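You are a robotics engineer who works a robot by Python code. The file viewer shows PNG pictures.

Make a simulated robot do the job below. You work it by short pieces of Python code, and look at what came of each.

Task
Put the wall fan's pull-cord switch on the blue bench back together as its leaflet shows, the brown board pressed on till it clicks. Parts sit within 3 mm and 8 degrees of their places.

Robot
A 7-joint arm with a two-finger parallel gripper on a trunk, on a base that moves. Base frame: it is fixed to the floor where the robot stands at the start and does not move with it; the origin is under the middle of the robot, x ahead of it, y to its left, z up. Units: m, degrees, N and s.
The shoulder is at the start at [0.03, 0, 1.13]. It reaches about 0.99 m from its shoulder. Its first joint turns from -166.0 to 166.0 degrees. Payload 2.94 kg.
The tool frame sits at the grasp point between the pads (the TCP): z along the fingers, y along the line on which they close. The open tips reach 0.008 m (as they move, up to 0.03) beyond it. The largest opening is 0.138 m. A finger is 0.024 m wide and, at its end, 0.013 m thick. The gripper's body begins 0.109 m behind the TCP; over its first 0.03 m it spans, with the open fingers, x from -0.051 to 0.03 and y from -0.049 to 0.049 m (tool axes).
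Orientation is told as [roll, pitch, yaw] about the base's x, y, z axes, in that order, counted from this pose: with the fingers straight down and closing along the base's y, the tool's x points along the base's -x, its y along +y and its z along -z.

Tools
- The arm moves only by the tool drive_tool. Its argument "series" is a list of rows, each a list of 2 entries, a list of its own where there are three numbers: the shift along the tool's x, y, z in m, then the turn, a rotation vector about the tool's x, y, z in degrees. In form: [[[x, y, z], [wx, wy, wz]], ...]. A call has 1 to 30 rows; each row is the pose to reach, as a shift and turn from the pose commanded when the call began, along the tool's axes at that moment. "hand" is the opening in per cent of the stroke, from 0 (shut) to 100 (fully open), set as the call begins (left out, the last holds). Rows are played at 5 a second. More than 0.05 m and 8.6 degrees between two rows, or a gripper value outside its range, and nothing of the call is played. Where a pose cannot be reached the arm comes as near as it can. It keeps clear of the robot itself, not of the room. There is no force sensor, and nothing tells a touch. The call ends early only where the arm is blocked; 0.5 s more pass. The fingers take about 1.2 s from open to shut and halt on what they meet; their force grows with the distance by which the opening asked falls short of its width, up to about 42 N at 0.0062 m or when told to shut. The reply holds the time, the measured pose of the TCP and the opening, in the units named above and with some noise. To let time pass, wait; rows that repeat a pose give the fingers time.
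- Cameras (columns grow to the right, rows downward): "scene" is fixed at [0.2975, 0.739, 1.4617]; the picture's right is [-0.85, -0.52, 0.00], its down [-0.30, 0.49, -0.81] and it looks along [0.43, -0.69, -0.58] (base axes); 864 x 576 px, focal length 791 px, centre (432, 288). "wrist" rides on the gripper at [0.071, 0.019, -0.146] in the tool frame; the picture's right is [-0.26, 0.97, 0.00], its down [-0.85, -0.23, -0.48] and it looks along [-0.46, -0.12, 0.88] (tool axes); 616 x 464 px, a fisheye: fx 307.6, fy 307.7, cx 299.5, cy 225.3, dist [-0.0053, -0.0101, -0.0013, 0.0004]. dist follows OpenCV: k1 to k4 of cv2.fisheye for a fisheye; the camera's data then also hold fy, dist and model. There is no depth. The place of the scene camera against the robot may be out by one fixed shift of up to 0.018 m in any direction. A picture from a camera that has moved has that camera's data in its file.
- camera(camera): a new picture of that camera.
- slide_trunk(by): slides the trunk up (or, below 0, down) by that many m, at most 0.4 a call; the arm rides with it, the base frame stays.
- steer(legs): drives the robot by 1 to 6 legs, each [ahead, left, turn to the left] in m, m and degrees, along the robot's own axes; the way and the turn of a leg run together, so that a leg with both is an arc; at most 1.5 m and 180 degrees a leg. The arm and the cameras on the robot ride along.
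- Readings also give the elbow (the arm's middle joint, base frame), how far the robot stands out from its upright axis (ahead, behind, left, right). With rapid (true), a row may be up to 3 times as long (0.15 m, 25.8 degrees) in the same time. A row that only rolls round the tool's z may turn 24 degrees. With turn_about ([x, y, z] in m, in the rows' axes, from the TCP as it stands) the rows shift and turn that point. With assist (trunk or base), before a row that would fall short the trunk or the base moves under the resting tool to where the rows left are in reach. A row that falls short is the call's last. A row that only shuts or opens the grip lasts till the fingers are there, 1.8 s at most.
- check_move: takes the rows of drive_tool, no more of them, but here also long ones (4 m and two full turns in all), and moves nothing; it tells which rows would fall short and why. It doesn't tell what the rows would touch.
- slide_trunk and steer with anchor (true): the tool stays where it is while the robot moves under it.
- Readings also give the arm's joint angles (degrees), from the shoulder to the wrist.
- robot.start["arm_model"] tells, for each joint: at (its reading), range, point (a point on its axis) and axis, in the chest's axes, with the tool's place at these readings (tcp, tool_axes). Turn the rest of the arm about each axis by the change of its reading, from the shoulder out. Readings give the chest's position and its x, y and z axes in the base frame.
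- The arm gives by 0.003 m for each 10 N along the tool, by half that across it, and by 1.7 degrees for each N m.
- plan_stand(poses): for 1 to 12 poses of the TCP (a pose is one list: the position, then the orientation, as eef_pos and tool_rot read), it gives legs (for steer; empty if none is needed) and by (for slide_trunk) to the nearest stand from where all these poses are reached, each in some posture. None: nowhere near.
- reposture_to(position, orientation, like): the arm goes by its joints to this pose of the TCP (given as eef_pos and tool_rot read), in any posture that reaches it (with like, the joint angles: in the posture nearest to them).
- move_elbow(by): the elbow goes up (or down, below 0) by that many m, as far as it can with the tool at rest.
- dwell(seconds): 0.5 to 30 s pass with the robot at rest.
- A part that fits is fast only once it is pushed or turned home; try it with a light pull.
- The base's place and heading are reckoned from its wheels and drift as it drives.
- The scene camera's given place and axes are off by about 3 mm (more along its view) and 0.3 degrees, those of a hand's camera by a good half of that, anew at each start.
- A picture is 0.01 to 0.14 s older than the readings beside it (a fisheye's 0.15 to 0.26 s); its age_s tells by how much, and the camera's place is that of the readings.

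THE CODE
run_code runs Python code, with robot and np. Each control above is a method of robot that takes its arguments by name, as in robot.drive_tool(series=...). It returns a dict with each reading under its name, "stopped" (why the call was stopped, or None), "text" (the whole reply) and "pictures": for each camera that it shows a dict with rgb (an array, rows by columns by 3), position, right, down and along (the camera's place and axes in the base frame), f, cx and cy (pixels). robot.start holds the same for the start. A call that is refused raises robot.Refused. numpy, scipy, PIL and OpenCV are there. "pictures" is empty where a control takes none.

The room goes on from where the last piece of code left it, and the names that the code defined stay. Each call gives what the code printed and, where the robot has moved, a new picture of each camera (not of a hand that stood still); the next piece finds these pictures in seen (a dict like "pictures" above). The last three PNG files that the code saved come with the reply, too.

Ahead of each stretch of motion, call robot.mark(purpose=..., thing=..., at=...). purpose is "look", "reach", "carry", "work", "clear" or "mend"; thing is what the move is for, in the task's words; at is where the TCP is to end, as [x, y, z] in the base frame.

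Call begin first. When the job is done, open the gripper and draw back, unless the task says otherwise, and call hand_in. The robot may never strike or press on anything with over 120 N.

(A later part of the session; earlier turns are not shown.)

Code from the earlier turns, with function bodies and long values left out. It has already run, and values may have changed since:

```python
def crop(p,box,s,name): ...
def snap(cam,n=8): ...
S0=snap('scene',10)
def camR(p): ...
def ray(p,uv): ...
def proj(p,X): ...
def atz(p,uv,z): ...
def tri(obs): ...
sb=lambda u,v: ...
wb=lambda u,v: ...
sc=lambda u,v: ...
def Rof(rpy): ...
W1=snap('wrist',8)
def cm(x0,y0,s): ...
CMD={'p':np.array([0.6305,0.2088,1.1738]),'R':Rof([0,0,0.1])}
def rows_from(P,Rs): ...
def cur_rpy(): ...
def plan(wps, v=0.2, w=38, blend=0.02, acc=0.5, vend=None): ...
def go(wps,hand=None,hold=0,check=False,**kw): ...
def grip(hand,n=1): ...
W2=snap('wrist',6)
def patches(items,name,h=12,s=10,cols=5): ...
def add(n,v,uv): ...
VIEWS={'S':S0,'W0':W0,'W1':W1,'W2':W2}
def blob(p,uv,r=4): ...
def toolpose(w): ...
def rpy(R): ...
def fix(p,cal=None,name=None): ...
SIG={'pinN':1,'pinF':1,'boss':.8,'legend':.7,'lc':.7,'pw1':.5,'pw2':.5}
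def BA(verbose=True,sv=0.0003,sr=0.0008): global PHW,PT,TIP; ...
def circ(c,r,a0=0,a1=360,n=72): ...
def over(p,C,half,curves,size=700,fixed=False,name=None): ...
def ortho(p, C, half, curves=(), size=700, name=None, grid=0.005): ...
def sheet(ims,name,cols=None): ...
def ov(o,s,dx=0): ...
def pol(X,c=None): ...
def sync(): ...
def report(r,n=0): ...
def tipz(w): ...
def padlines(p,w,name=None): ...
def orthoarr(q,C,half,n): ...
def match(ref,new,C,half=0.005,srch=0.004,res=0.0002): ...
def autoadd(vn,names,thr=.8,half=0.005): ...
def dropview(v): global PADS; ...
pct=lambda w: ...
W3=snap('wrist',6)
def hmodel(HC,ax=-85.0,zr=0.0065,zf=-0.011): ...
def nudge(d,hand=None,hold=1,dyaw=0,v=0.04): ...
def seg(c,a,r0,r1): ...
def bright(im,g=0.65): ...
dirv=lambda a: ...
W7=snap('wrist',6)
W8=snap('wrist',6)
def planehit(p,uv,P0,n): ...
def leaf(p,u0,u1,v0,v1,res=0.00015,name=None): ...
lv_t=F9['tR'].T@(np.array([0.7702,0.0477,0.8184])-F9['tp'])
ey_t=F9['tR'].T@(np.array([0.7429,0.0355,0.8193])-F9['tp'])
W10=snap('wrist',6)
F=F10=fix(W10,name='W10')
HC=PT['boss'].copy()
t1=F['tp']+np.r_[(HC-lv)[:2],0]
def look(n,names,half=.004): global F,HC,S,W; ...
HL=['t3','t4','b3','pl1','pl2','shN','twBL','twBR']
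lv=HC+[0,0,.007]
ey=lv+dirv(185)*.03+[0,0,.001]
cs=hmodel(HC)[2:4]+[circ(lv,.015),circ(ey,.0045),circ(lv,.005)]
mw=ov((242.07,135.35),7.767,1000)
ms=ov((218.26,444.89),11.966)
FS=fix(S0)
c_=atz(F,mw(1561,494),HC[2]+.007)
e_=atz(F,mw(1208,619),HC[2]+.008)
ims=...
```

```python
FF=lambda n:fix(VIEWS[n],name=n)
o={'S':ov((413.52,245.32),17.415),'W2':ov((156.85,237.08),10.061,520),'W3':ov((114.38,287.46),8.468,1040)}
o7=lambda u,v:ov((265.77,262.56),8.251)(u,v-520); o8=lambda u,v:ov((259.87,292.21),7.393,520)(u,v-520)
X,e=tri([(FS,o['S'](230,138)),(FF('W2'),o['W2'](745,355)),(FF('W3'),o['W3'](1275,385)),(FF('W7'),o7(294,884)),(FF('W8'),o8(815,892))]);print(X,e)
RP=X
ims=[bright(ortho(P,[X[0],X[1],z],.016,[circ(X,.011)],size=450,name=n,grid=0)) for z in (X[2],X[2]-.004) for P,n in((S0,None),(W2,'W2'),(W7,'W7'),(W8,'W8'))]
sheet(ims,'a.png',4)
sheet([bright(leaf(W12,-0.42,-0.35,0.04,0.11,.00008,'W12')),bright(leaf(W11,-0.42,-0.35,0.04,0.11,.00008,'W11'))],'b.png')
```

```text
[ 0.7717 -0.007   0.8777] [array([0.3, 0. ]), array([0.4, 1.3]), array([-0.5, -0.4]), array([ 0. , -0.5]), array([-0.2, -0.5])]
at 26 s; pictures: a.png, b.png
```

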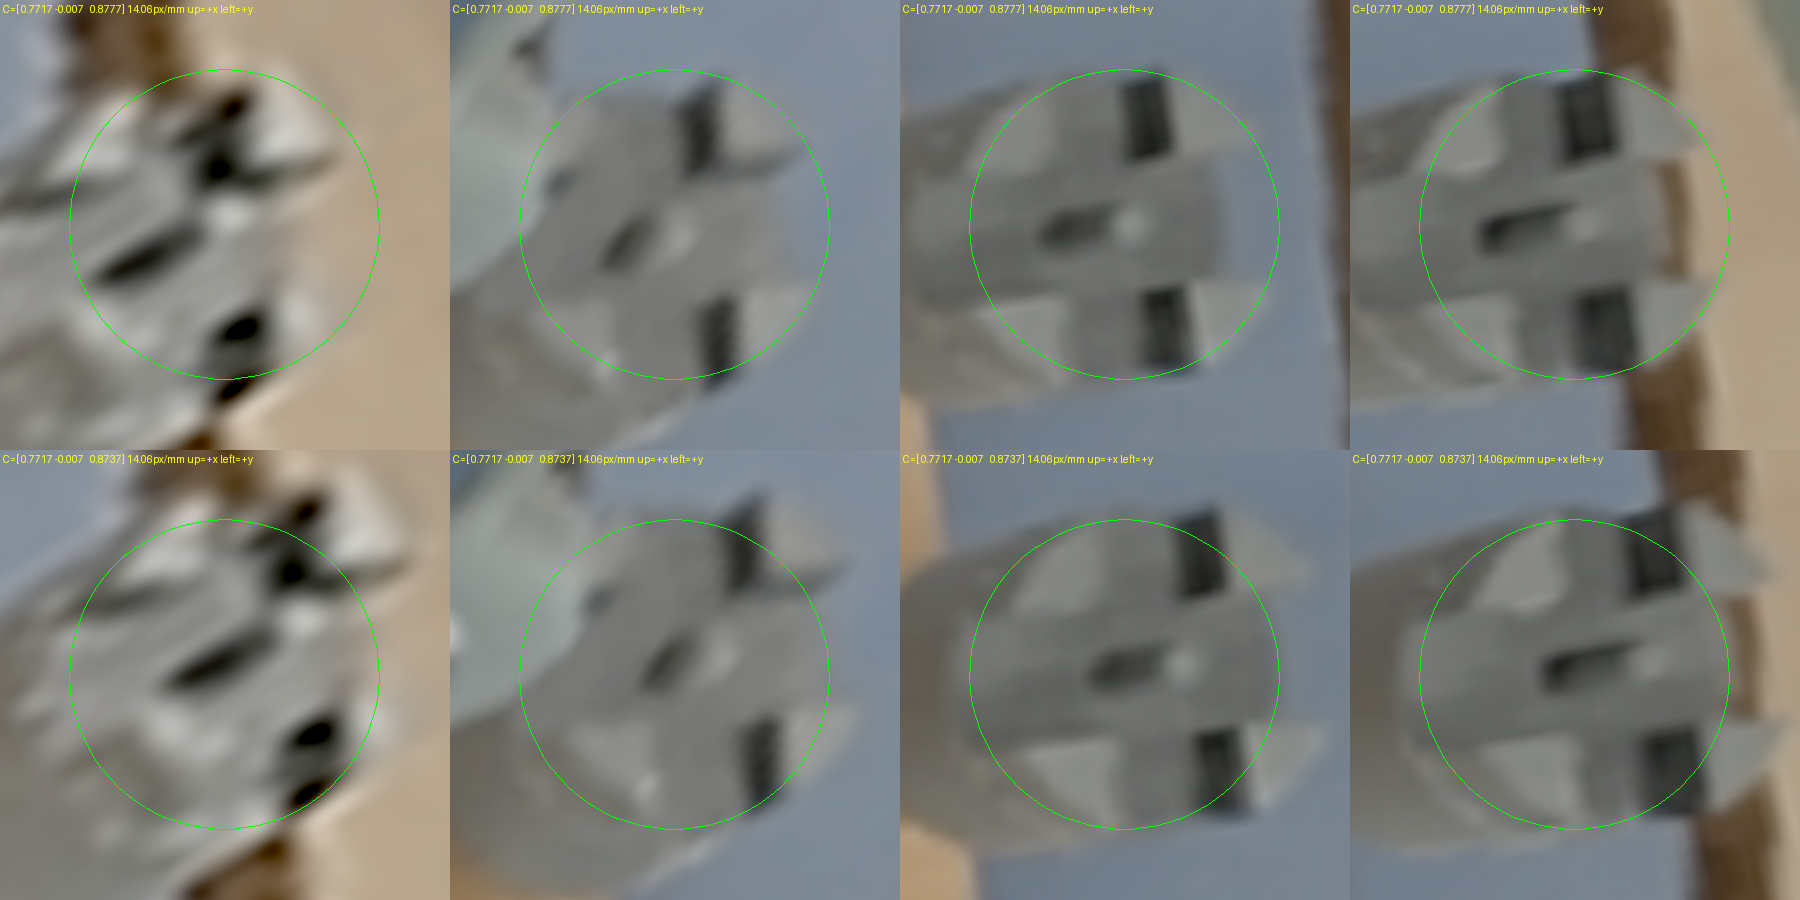

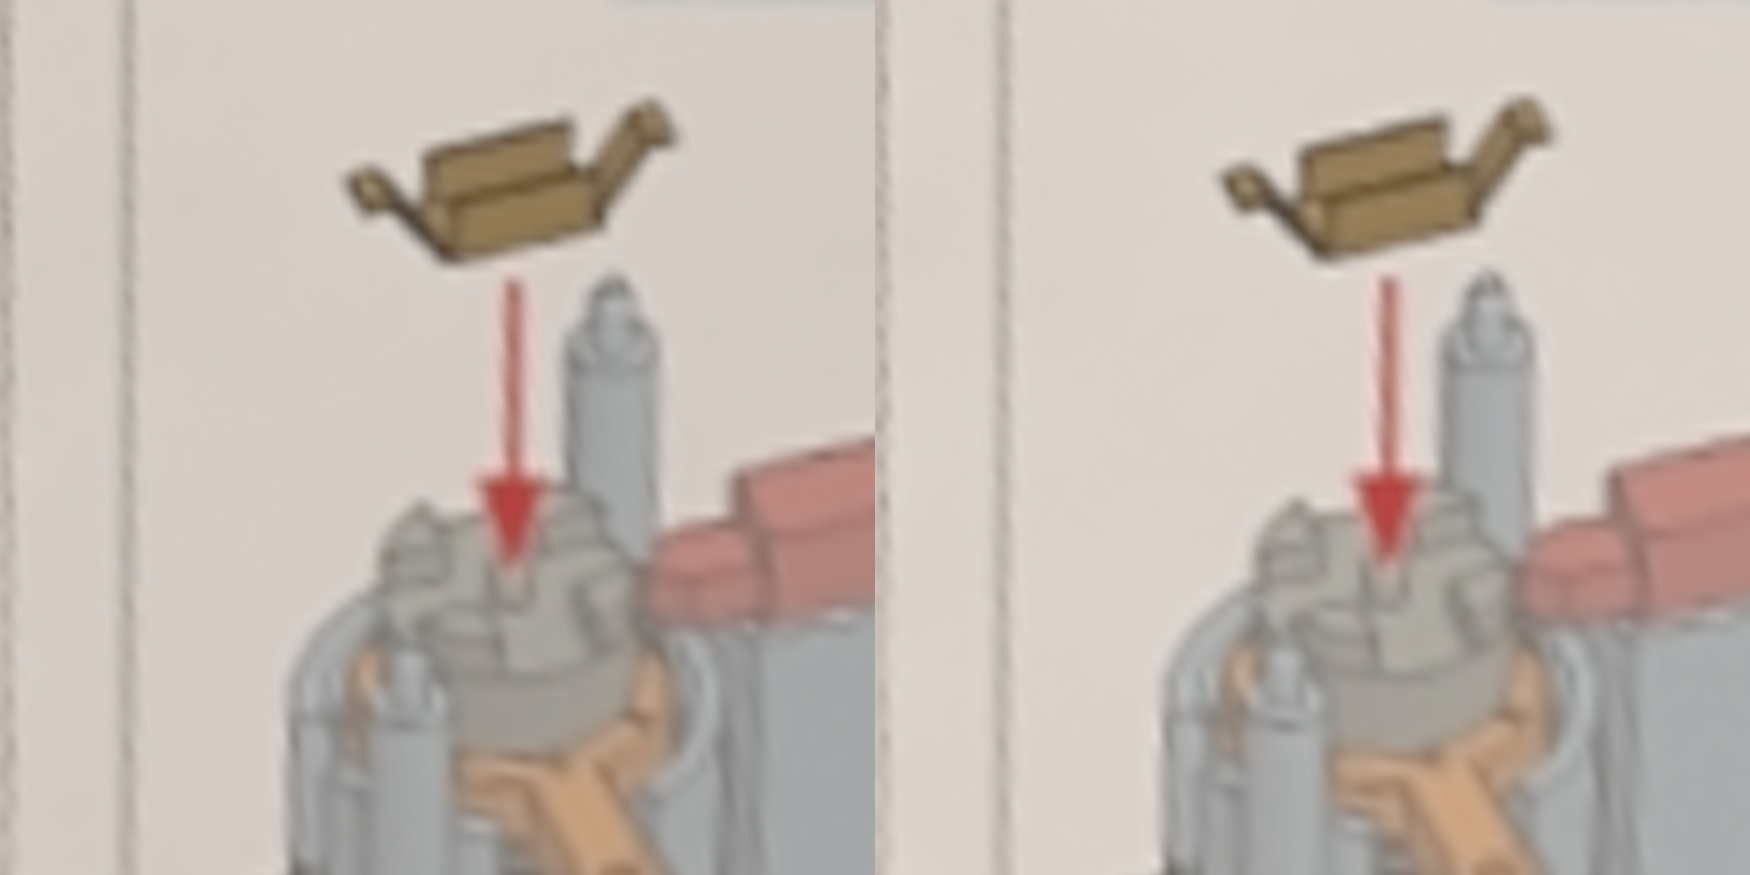

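```python
add('rpin','S',o['S'](230,138));add('rpin','W3',o['W3'](1275,385));add('rpin','W7',o7(294,884));add('rpin','W8',o8(815,892));SIG['rpin']=.7
CMD['p']=F['tp'].copy()
robot.mark(purpose="reach",thing="grey rotor",at=[0.7718,-0.0069,0.8955])
r=go([([CMD['p'][0],CMD['p'][1],0.975],-83.9,0.15),([0.76,0.06,0.96],-78),([0.7718,-0.0069,0.94],-77),([0.7718,-0.0069,0.8955],-77,0.08)],blend=0.025,hand=pct(0.048),hold=2)
PL=['s1','s2','s3','s4','bh1','bh2','pw2','lc']
look('W13',PL)
RT=np.array([0.7718,-0.0069,0.873])
cs=padlines(W,r['gripper_width'],'W13')+[circ(RT,.0115),circ(RT-[0,0,.008],.0115)]
sheet([over(S,RT,.04,cs,size=800),over(W,RT,.04,cs,size=800,name='W13')],'a.png')
sheet([bright(ortho(W,[RT[0],RT[1],z],.016,[circ(RT,.0115),seg(RT,5,-.016,.016),seg(RT,95,-.016,.016)],size=700,name='W13',grid=0)) for z in(.873,.8765)],'b.png')
```

```text
rows 19 t 29.4 stopped None cmd [ 0.7718 -0.0069  0.8955] [  0.   0. -77.] 
  cam-tool [ 0.7713 -0.0066  0.8956] [  0.    -0.09 -77.22] eef [0.7719, -0.0056, 0.8953] [-0.1, 0.0, -77.3] w 0.0482 
  j [14.1, 45.3, -8.3, 83.9, 7.4, 51.4, 52.7] chest [0.2018, 0.1872, 1.1294]
s1 W9 0.76 [-0.4  0.4]; s2 W3 0.87 [-0.5 -0. ]; s4 W3 0.0 None; bh1 W9 0.98 [-0.6 -0. ]; bh2 W3 0.79 [-0.6 -0.3]; pw2 W9 0.82 [ 0.1 -0.6]; lc W8 0.95 [-0.9  1.2]; 
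cost 44.10519920943284 210 scene [ 0.0042  0.0047 -0.0079  0.0027  0.0003 -0.0006] wrist [-0.0014  0.0013 -0.0002 -0.0031 -0.0023 -0.0011] sd [0.0003 0.0004 0.0017 0.0017 0.0016 0.0013] pad [0.0116 0.0001] {'22': np.float64(0.02726633162458982), '36': np.float64(0.027347583991320555), 'o': np.float64(0.005274722754074614)} [0.0018 0.0018 0.0018]
tool [ 0.7716 -0.0065  0.8956] [  0.0085  -0.0968 -77.244 ] HC [0.6866 0.4171 0.8793]
at 29 s; pictures: scene, wrist, a.png, b.png
```

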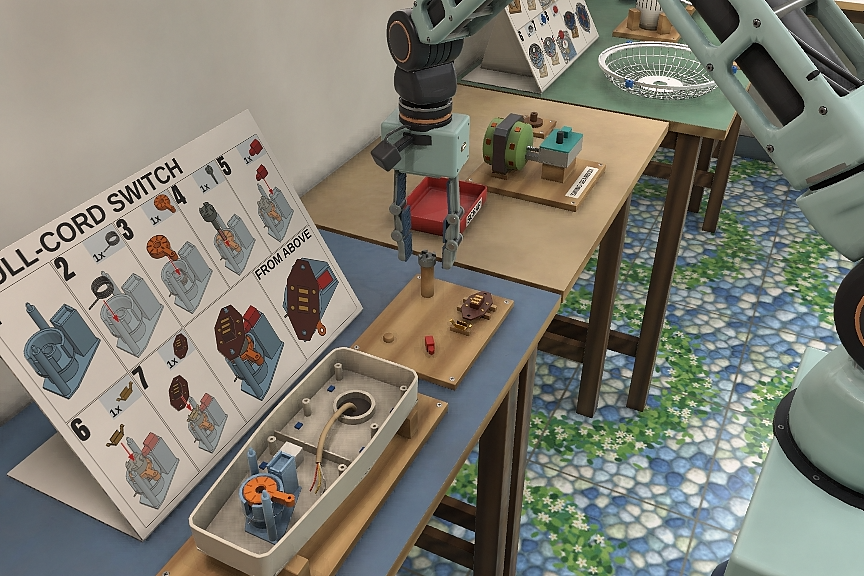

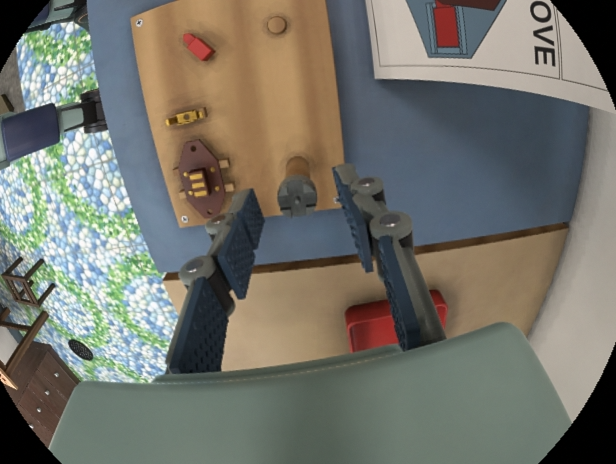

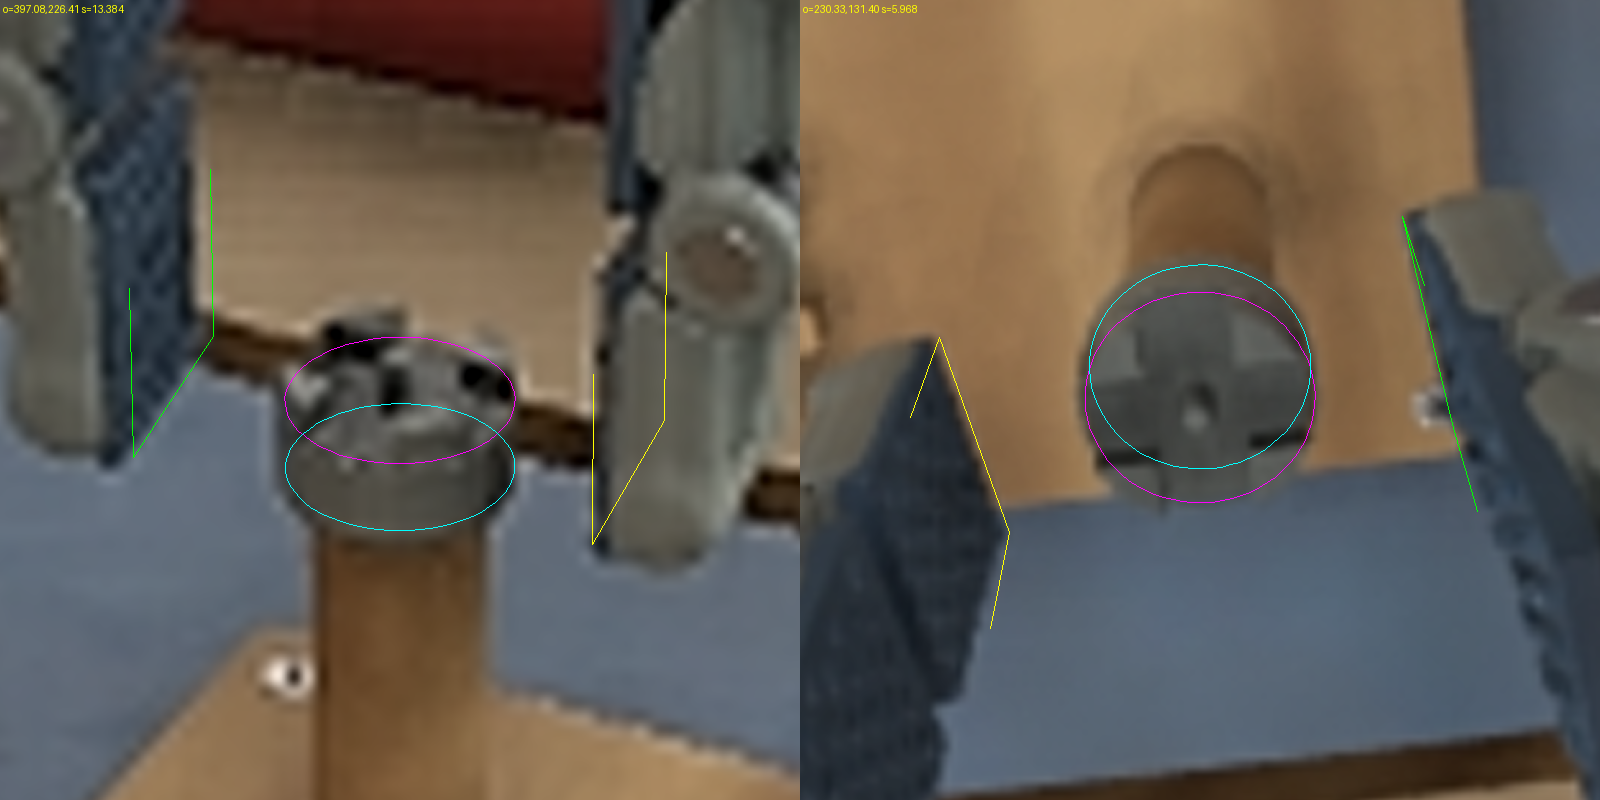

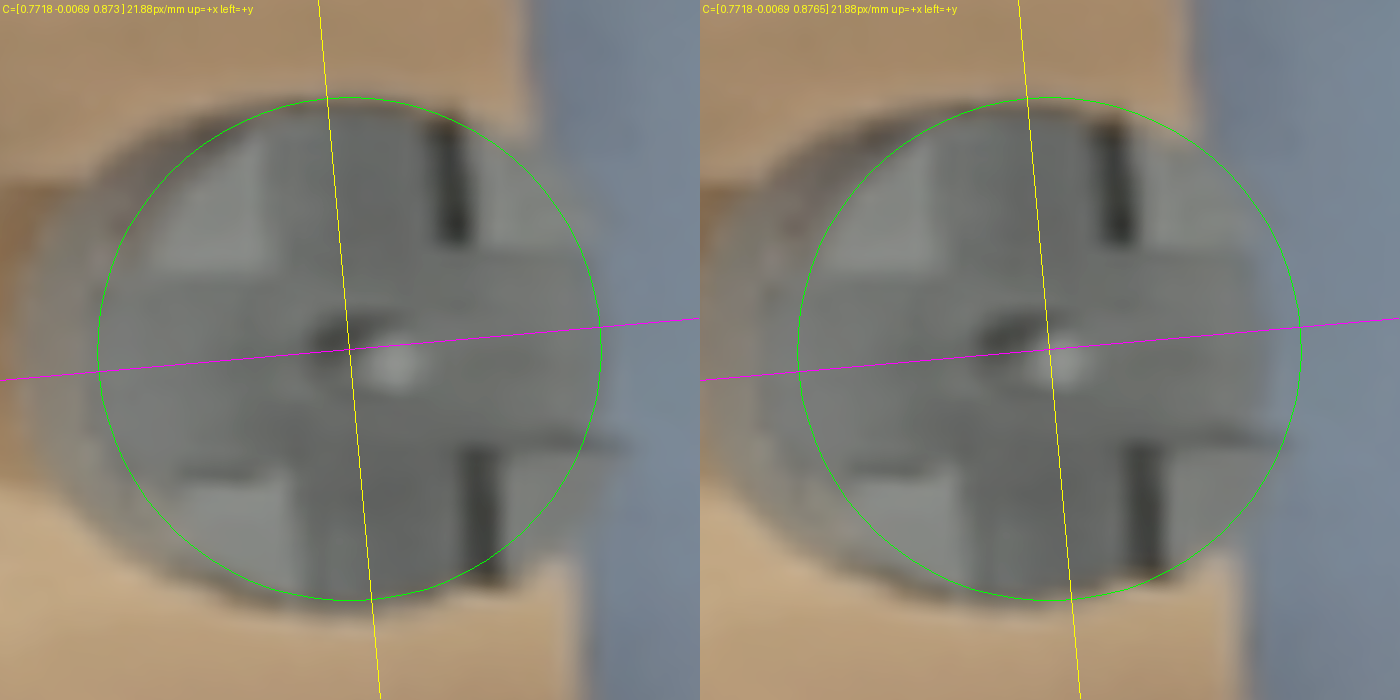

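```python
CMD['p']=F['tp'].copy()
r=nudge([-0.0002,0,-0.0015],hand=pct(0.0195),hold=4)
look('W14',PL)
rt_t=F['tR'].T@(np.array([0.7714,-0.0066,0.873])-F['tp']);print(rt_t)
sheet([bright(ortho(W,[RT[0],RT[1],z],.016,[circ(RT,.012),seg(RT,5,-.016,.016),seg(RT,95,-.016,.016)],size=700,name='W14',grid=0)) for z in(.8765,)]+[over(S,RT,.03,padlines(W,r['gripper_width'],'W14'),size=700)],'b.png')
```

```text
rows 5 t 30.5 stopped None cmd [ 0.7714 -0.0065  0.8941] [  0.   0. -77.] 
  cam-tool [ 0.7722 -0.0061  0.8963] [ -0.08  -0.26 -77.22] eef [0.7708, -0.006, 0.8943] [-0.1, 0.0, -77.3] w 0.0236 
  j [14.1, 45.3, -8.3, 83.9, 7.4, 51.3, 52.7] chest [0.202, 0.1872, 1.1294]
s1 W9 0.76 [-0.6 -0.9]; s2 W3 0.85 [-0.4 -0. ]; s4 W3 0.0 None; bh1 W9 0.99 [-0.4 -0.6]; bh2 W3 0.84 [-0.3 -1.4]; pw2 W9 0.82 [ 0.5 -0.7]; lc W8 0.96 [0.4 0.4]; 
cost 46.64277628631007 220 scene [ 0.0042  0.005  -0.0079  0.0023  0.0003 -0.0007] wrist [-0.0014  0.0014 -0.0002 -0.0028 -0.0023 -0.0011] sd [0.0003 0.0003 0.0017 0.0017 0.0015 0.0012] pad [0.0116 0.0001] {'22': np.float64(0.02729731621018082), '36': np.float64(0.027367483921020393), 'o': np.float64(0.0052722671918425225)} [0.0018 0.0018 0.0018]
tool [ 0.772  -0.0059  0.8953] [ -0.0724  -0.2551 -77.2158] HC [0.6866 0.4171 0.8793]
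[-0.0005 -0.0008  0.0223]
at 31 s; pictures: scene, wrist, b.png
```

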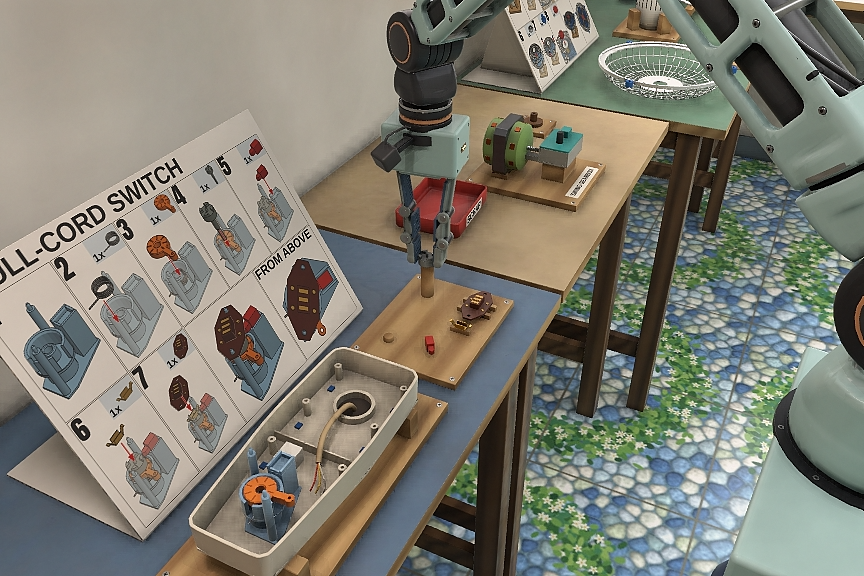

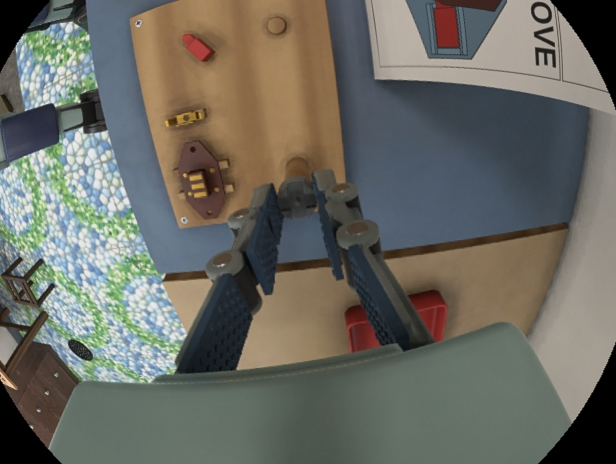

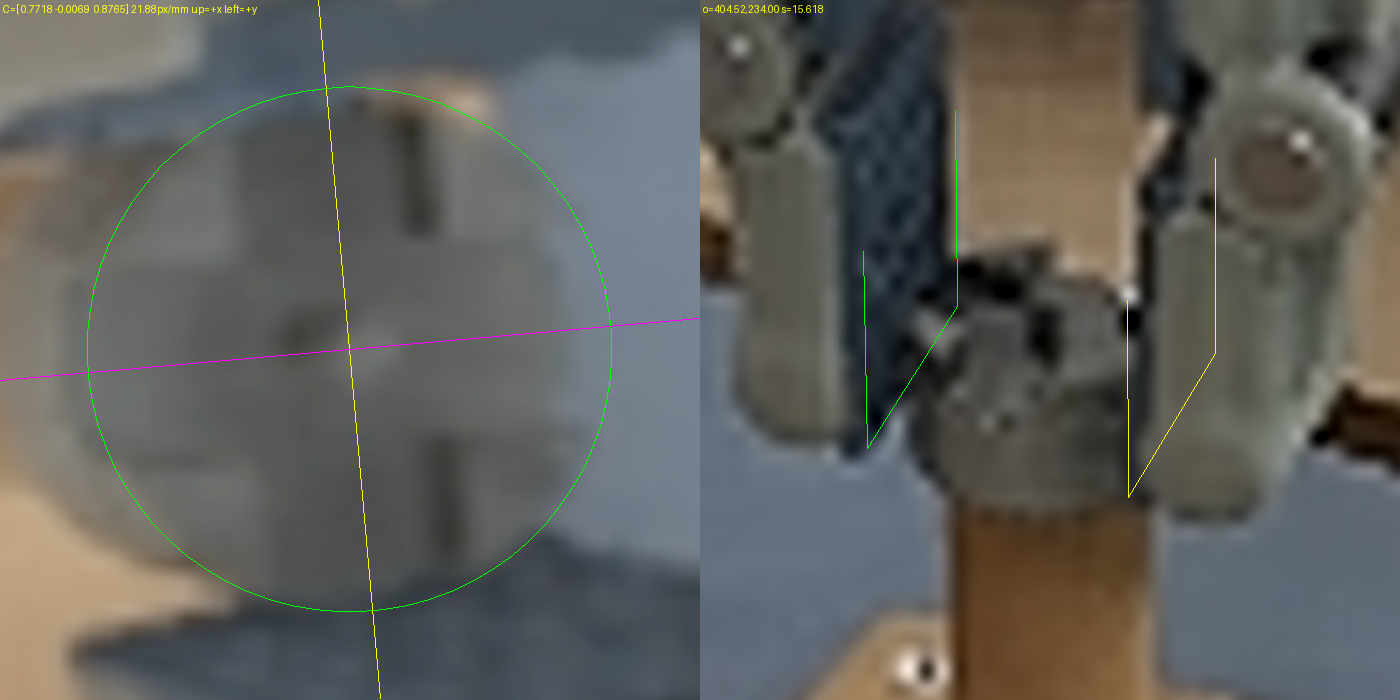

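```python
p=CMD['p'].copy()
robot.mark(purpose="carry",thing="grey rotor",at=[0.6866,0.4171,0.98])
r=go([([p[0],p[1],0.955],-77,0.08),([p[0],p[1],1.0],-77,0.15),([0.6866,0.4171,1.012],-70.8),([0.6866,0.4171,0.98],-70.8,0.08)],blend=0.025,hold=2)
look('W15',HL+['b1','b2'])
rt=F['tp']+F['tR']@rt_t
cs=[circ(rt,.012),circ(rt-[0,0,.009],.012),np.array([rt,rt-[0,0,.06]]),circ(HC+[0,0,.007],.005)]
sheet([over(S,HC+[0,0,.04],.06,cs,size=1000),bright(over(W,HC+[0,0,.04],.04,cs,size=1000,name='W15'))],'a.png')
```

```text
rows 21 t 34.9 stopped None cmd [0.6866 0.4171 0.98  ] [  0.    0.  -70.8] 
  cam-tool [0.6863 0.4177 0.9806] [  0.26   0.23 -70.9 ] eef [0.6866, 0.419, 0.9802] [0.2, 0.2, -71.0] w 0.0236 
  j [-28.6, 29.0, -2.1, 96.6, 1.5, 54.1, 96.9] chest [0.202, 0.1872, 1.1294]
t3 W5 0.92 [-0.2 -0.5]; t4 W11 0.9 [ 0.  -0.2]; b3 W6 0.43 [3.7 1.1]; pl1 W5 0.97 [-0.5 -0.2]; pl2 W6 0.93 [-0.3 -1.2]; shN W4 0.77 [-0.8 -0.2]; twBL W11 0.0 None; twBR W12 0.0 None; b1 W3 0.7 [ 0.  -0.2]; b2 W2 0.63 [-0.2  0.1]; 
cost 47.375262627139534 228 scene [ 0.0042  0.0048 -0.0079  0.0024  0.0003 -0.0006] wrist [-0.0014  0.0014 -0.0002 -0.0028 -0.0023 -0.0012] sd [0.0003 0.0003 0.0017 0.0017 0.0015 0.0012] pad [0.0116 0.0001] {'22': np.float64(0.027291721586481882), '36': np.float64(0.027365699338203223), 'o': np.float64(0.005276289384972612)} [0.0018 0.0018 0.0018]
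tool [0.6865 0.4181 0.9806] [  0.2588   0.2345 -70.9074] HC [0.6866 0.417  0.8793]
at 35 s; pictures: scene, wrist, a.png
```

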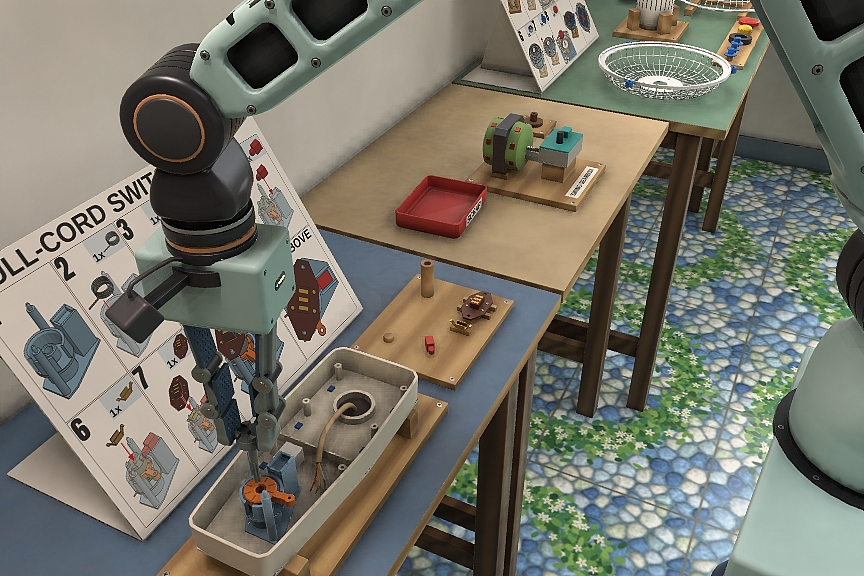

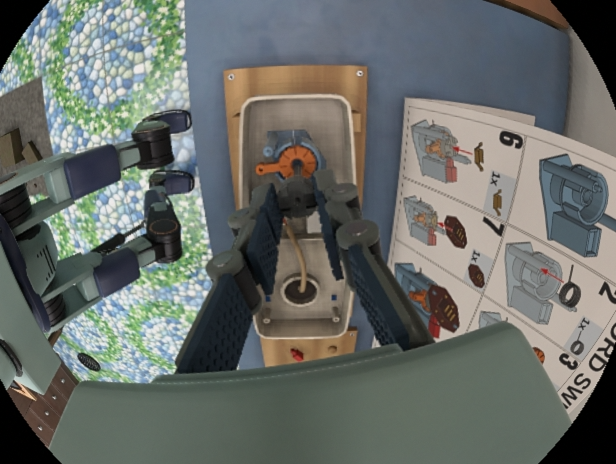

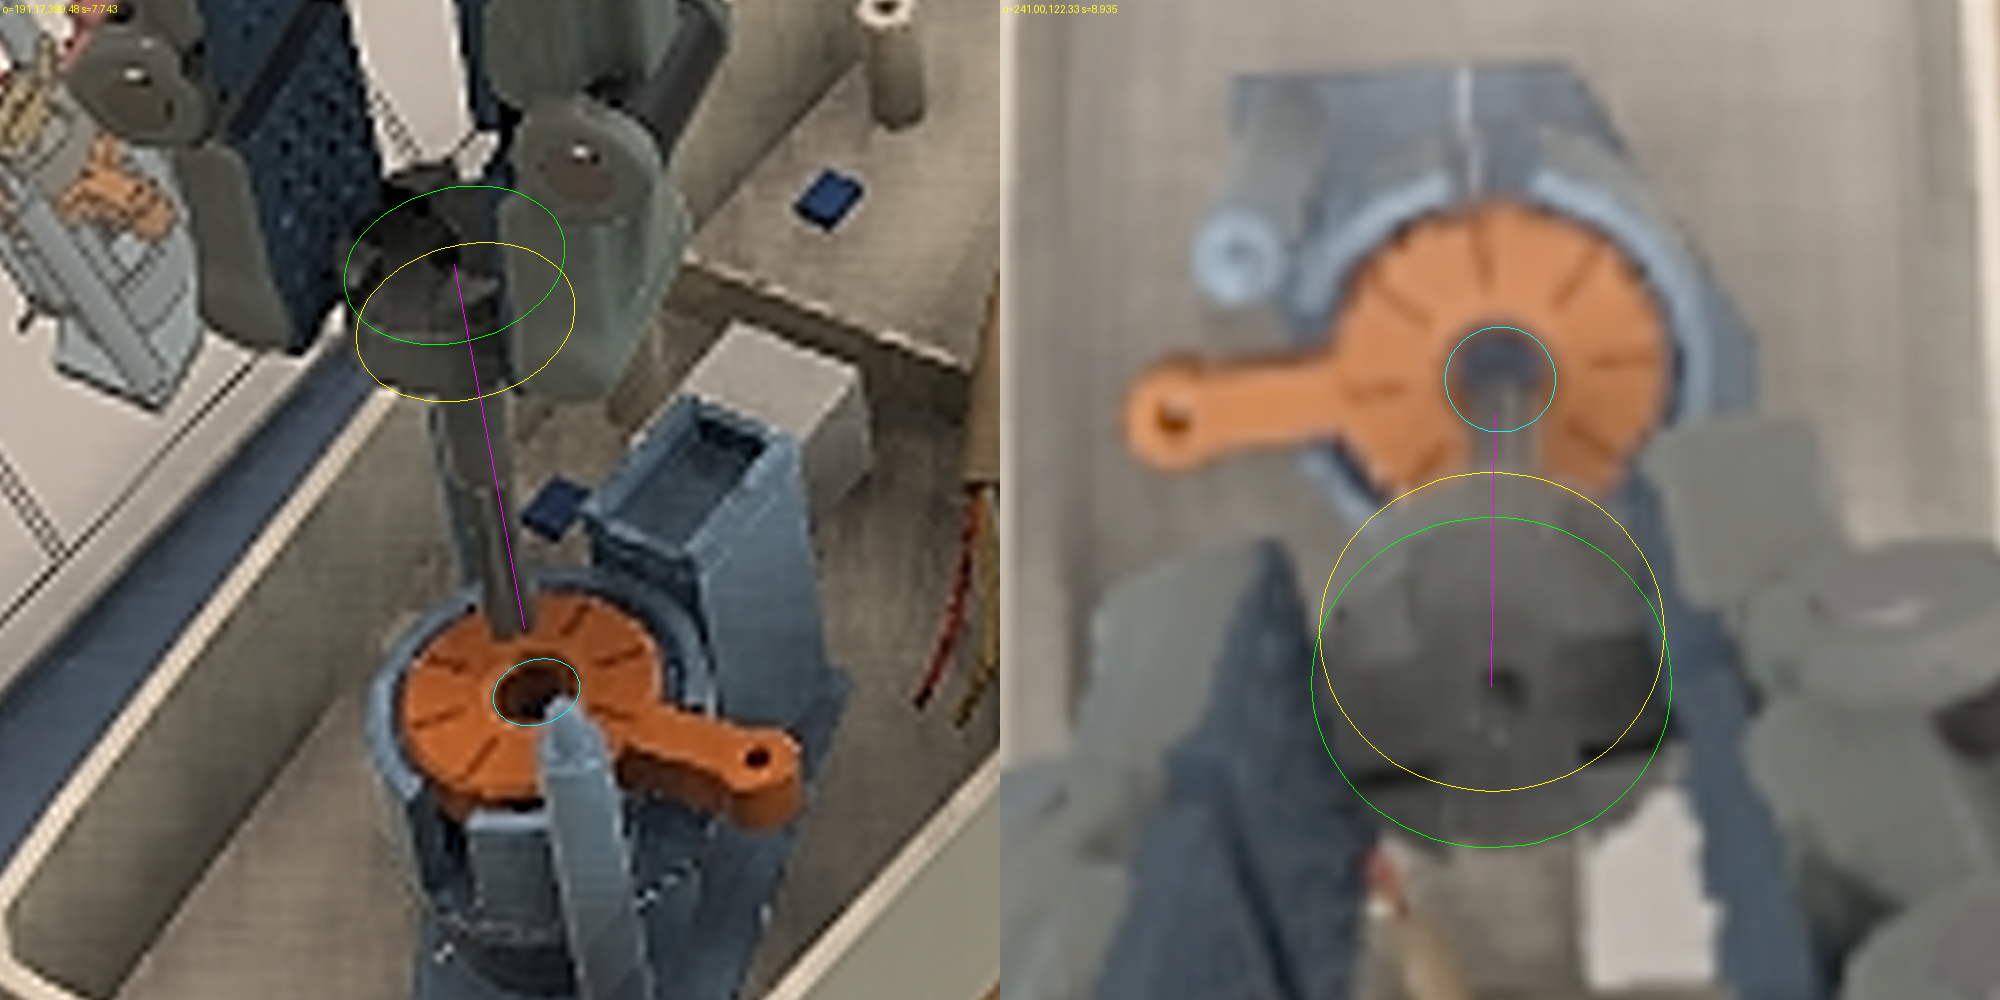

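```python
FS=fix(S0);ms=ov((191.17,399.48),7.743);mw=ov((241.00,122.33),8.935,1000)
tip,e=tri([(FS,ms(508,623)),(F,mw(1507,408))]);print(tip,e,F['tR'].T@(tip-F['tp']))
rt_t[1]=0;rt=F['tp']+F['tR']@rt_t
hole,e=tri([(FS,ms(534,690)),(F,mw(1499,376))]);print(hole,e,rt)
cs=[circ(tip,.0026),circ(tip+(rt-tip)*.4,.0026),circ(rt,.012),circ(hole,.005)]
sheet([bright(over(S,HC+[0,0,.03],.03,cs,size=900)),bright(over(W,HC+[0,0,.02],.02,cs,size=900,name='W15'),.55)],'a.png')
```

```text
[0.6871 0.4187 0.8998] [array([ 0.1, -0.1]), array([ 0. , -0.1])] [0.0001 0.0004 0.0807]
[0.6864 0.4176 0.8873] [array([-0.1,  0.1]), array([-0. ,  0.1])] [0.6867 0.4177 0.9583]
at 35 s; pictures: a.png
```

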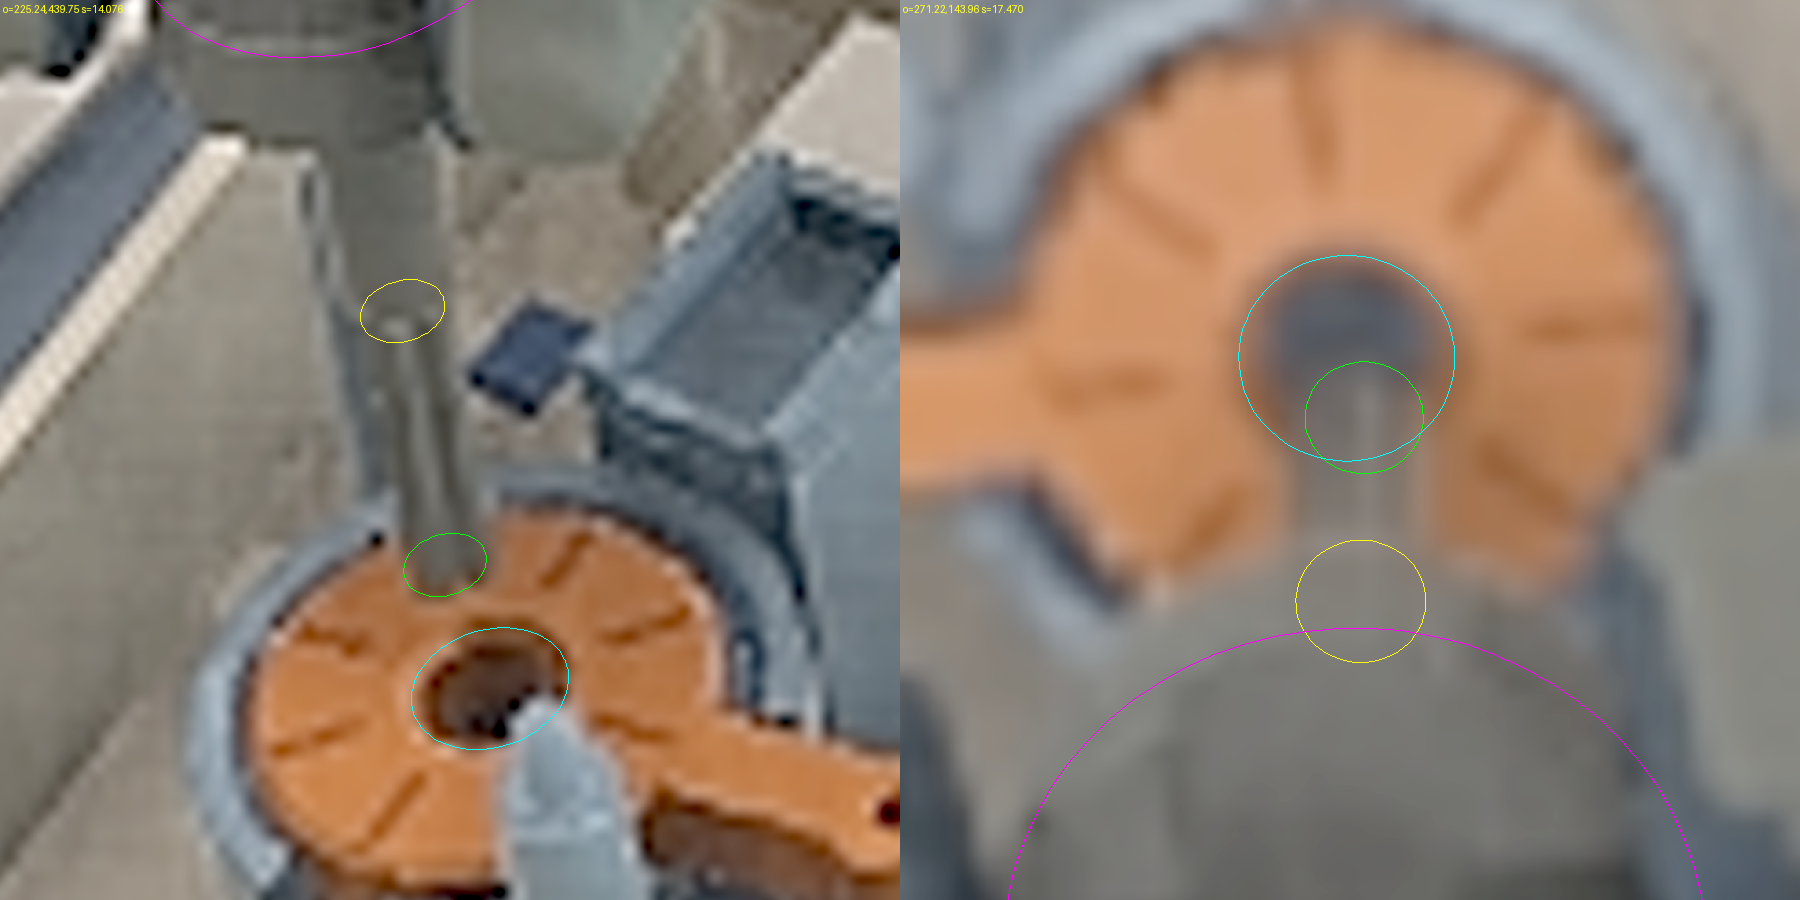

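```python
CMD['p']=F['tp'].copy();CMD['R']=Rof([0.22,0.2,-70.95])
tip_t=np.array([0.0001,0.0004,0.0807])
t1=np.array([0.6866,0.4172,0])-Rof([0,0,-70.8])@np.array([-0.0002,0.0002,0])
robot.mark(purpose="carry",thing="grey rotor",at=[float(t1[0]),float(t1[1]),0.918])
r=go([([t1[0],t1[1],0.972],-70.8,0.04),([t1[0],t1[1],0.946],-70.8,0.04)],hold=2,blend=.004)
look('W16',HL)
rt=F['tp']+F['tR']@rt_t;tip=F['tp']+F['tR']@tip_t;print(rt,tip)
cs=[circ(rt,.012),circ(tip+(rt-tip)*.42,.004),circ(hole,.005)]
sheet([bright(over(S,HC+[0,0,.02],.04,cs,size=900)),bright(over(W,HC+[0,0,.02],.035,cs,size=900,name='W16'),.55)],'a.png')
```

```text
rows 7 t 36.8 stopped None cmd [0.6863 0.4173 0.946 ] [  0.    0.  -70.8] 
  cam-tool [0.6866 0.4161 0.9461] [ -0.24  -0.43 -71.03] eef [0.6865, 0.4183, 0.9469] [-0.2, -0.5, -71.1] w 0.0236 
  j [-27.6, 32.0, -0.5, 97.9, -0.1, 50.3, 98.2] chest [0.202, 0.1871, 1.1287]
t3 W5 0.89 [ 0.4 -0.7]; t4 W11 0.94 [ 0.4 -0.8]; b3 W6 0.85 [ 0.1 -0.9]; pl1 W5 0.98 [ 0.7 -0.9]; pl2 W6 0.0 None; shN W4 0.67 [ 0.1 -0.4]; twBL W11 0.95 [-0.4 -0.7]; twBR W12 0.88 [ 0.5 -0.8]; 
cost 49.15960467540192 240 scene [ 0.0043  0.0047 -0.008   0.0024  0.0003 -0.0006] wrist [-0.0014  0.0014 -0.0002 -0.0028 -0.0022 -0.0012] sd [0.0003 0.0003 0.0017 0.0017 0.0015 0.0012] pad [0.0116 0.0001] {'22': np.float64(0.027264039674365914), '36': np.float64(0.02734052767897328), 'o': np.float64(0.005258843652725991)} [0.0018 0.0018 0.0018]
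tool [0.6864 0.4167 0.9461] [ -0.2465  -0.4168 -70.9939] HC [0.6866 0.4169 0.8794]
[0.6865 0.4161 0.9238] [0.6866 0.4162 0.8654]
at 37 s; pictures: scene, wrist, a.png
```

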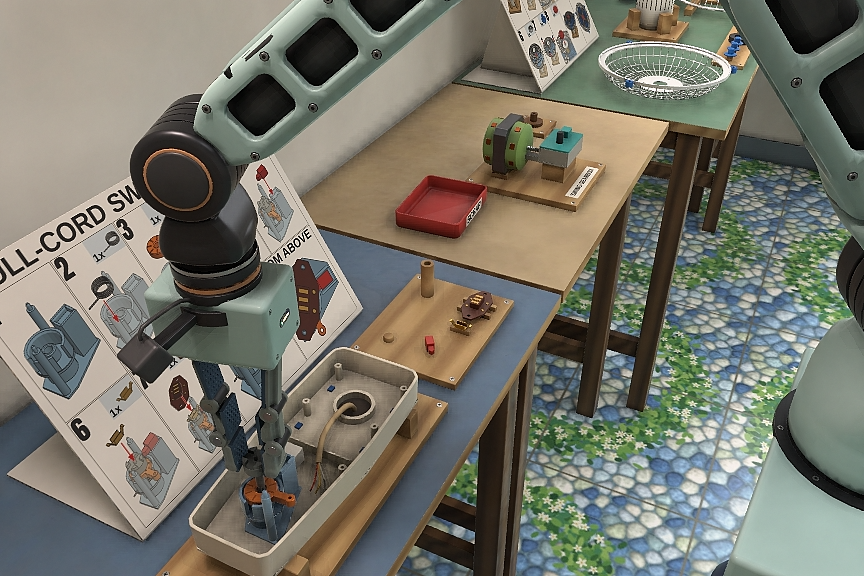

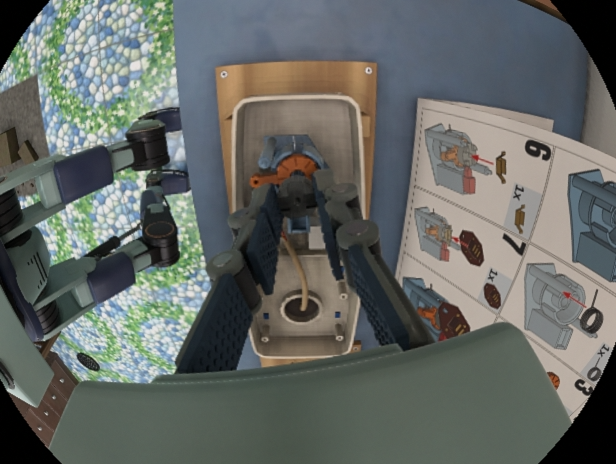

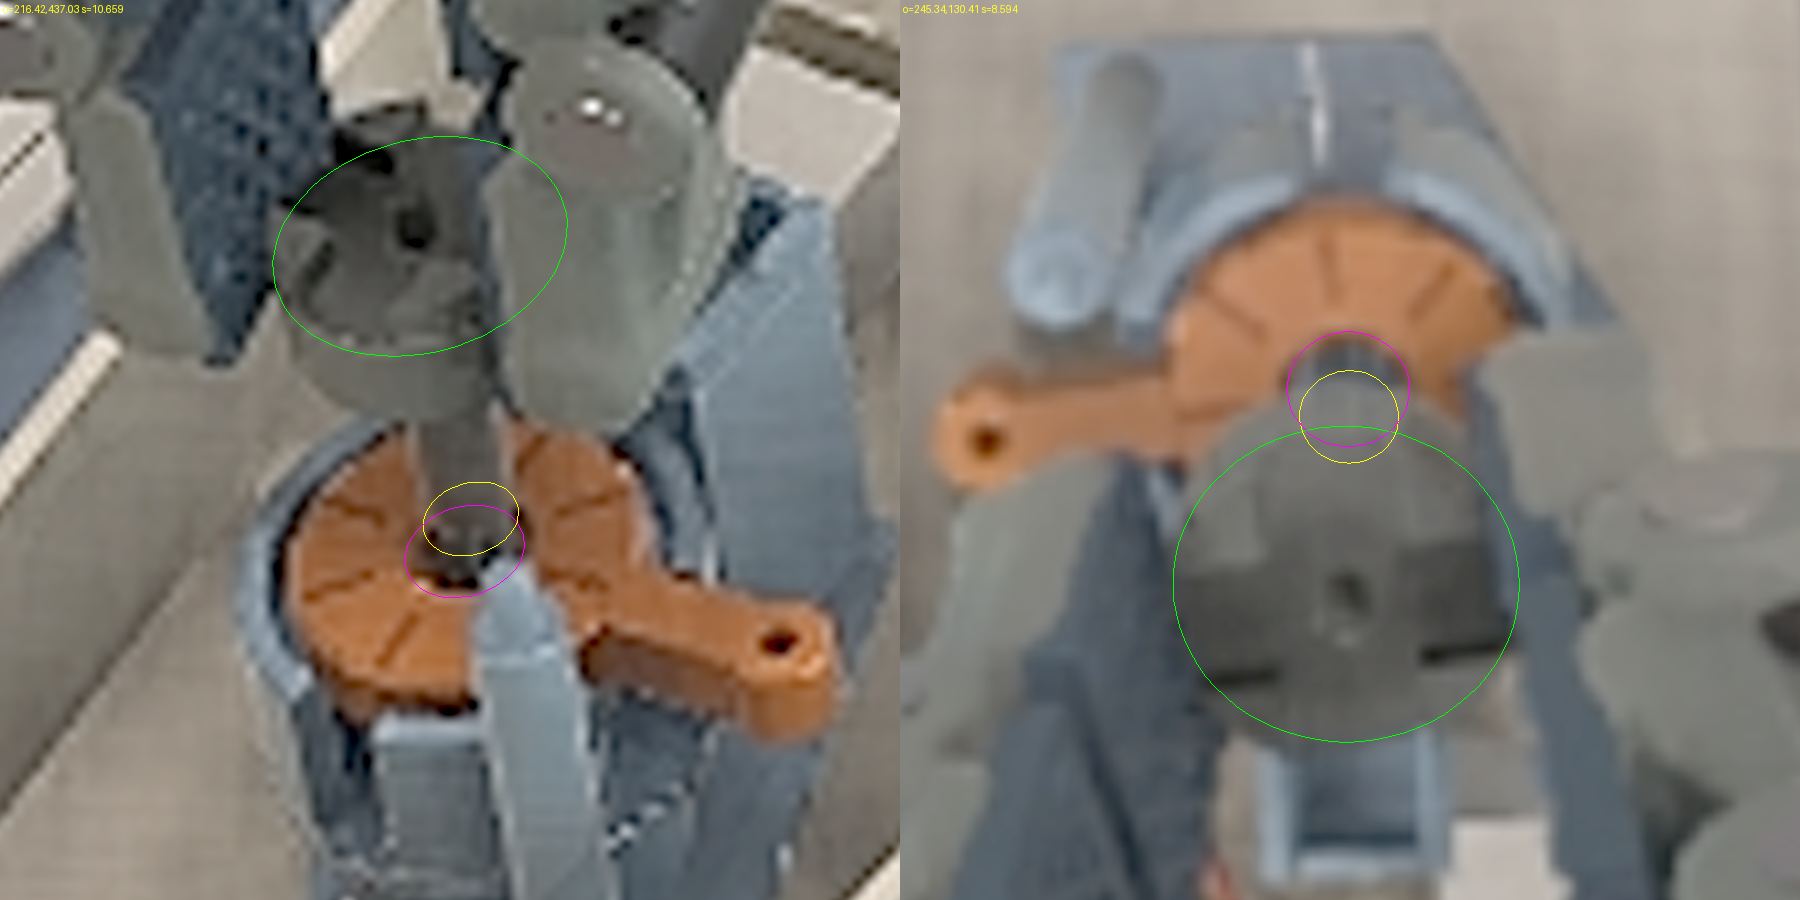

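```python
CMD['p']=F['tp'].copy()
t1=F['tp']+[0.0001,0.0010,0]
r=go([([t1[0],t1[1],0.943],-70.8,0.02),([t1[0],t1[1],0.9180],-70.8,0.025)],hold=2,blend=.002)
look('W17',HL)
rt=F['tp']+F['tR']@rt_t;print(rt)
cs=[circ(rt,.012),circ(rt-[0,0,.009],.012),circ(np.array([0.6569,0.4119,0.8873]),.0045)]
sheet([bright(over(S,HC+[0,0,.01],.04,cs,size=900)),bright(over(W,HC+[0,0,.01],.04,cs,size=900,name='W17'),.55)],'a.png')
```

```text
rows 8 t 38.4 stopped None cmd [0.6865 0.4177 0.918 ] [  0.    0.  -70.8] 
  cam-tool [0.6866 0.4179 0.9192] [ -0.23  -0.49 -71.01] eef [0.6864, 0.4174, 0.9189] [-0.2, -0.5, -71.1] w 0.0236 
  j [-27.7, 34.7, -0.6, 98.6, 0.0, 46.9, 98.2] chest [0.2017, 0.187, 1.1287]
t3 W5 0.93 [-0.4 -0.1]; t4 W11 0.95 [-0.1 -0.1]; b3 W6 0.71 [ 0.1 -0.8]; pl1 W5 0.98 [-0.2 -0.2]; pl2 W6 0.91 [-0.4 -0.5]; shN W4 0.73 [-0.7  0.2]; twBL W11 0.95 [-1.  -0.2]; twBR W12 0.77 [-0.7 -1. ]; 
cost 49.68936120745425 250 scene [ 0.0043  0.0046 -0.008   0.0024  0.0003 -0.0006] wrist [-0.0014  0.0014 -0.0002 -0.0028 -0.0022 -0.0013] sd [0.0003 0.0003 0.0017 0.0017 0.0015 0.0012] pad [0.0116 0.0001] {'22': np.float64(0.027261834836214024), '36': np.float64(0.02733908197879594), 'o': np.float64(0.005257261229708078)} [0.0018 0.0018 0.0018]
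tool [0.687  0.4179 0.9191] [ -0.235   -0.4909 -70.9868] HC [0.6866 0.4169 0.8794]
[0.6871 0.4173 0.8968]
at 38 s; pictures: scene, wrist, a.png
```

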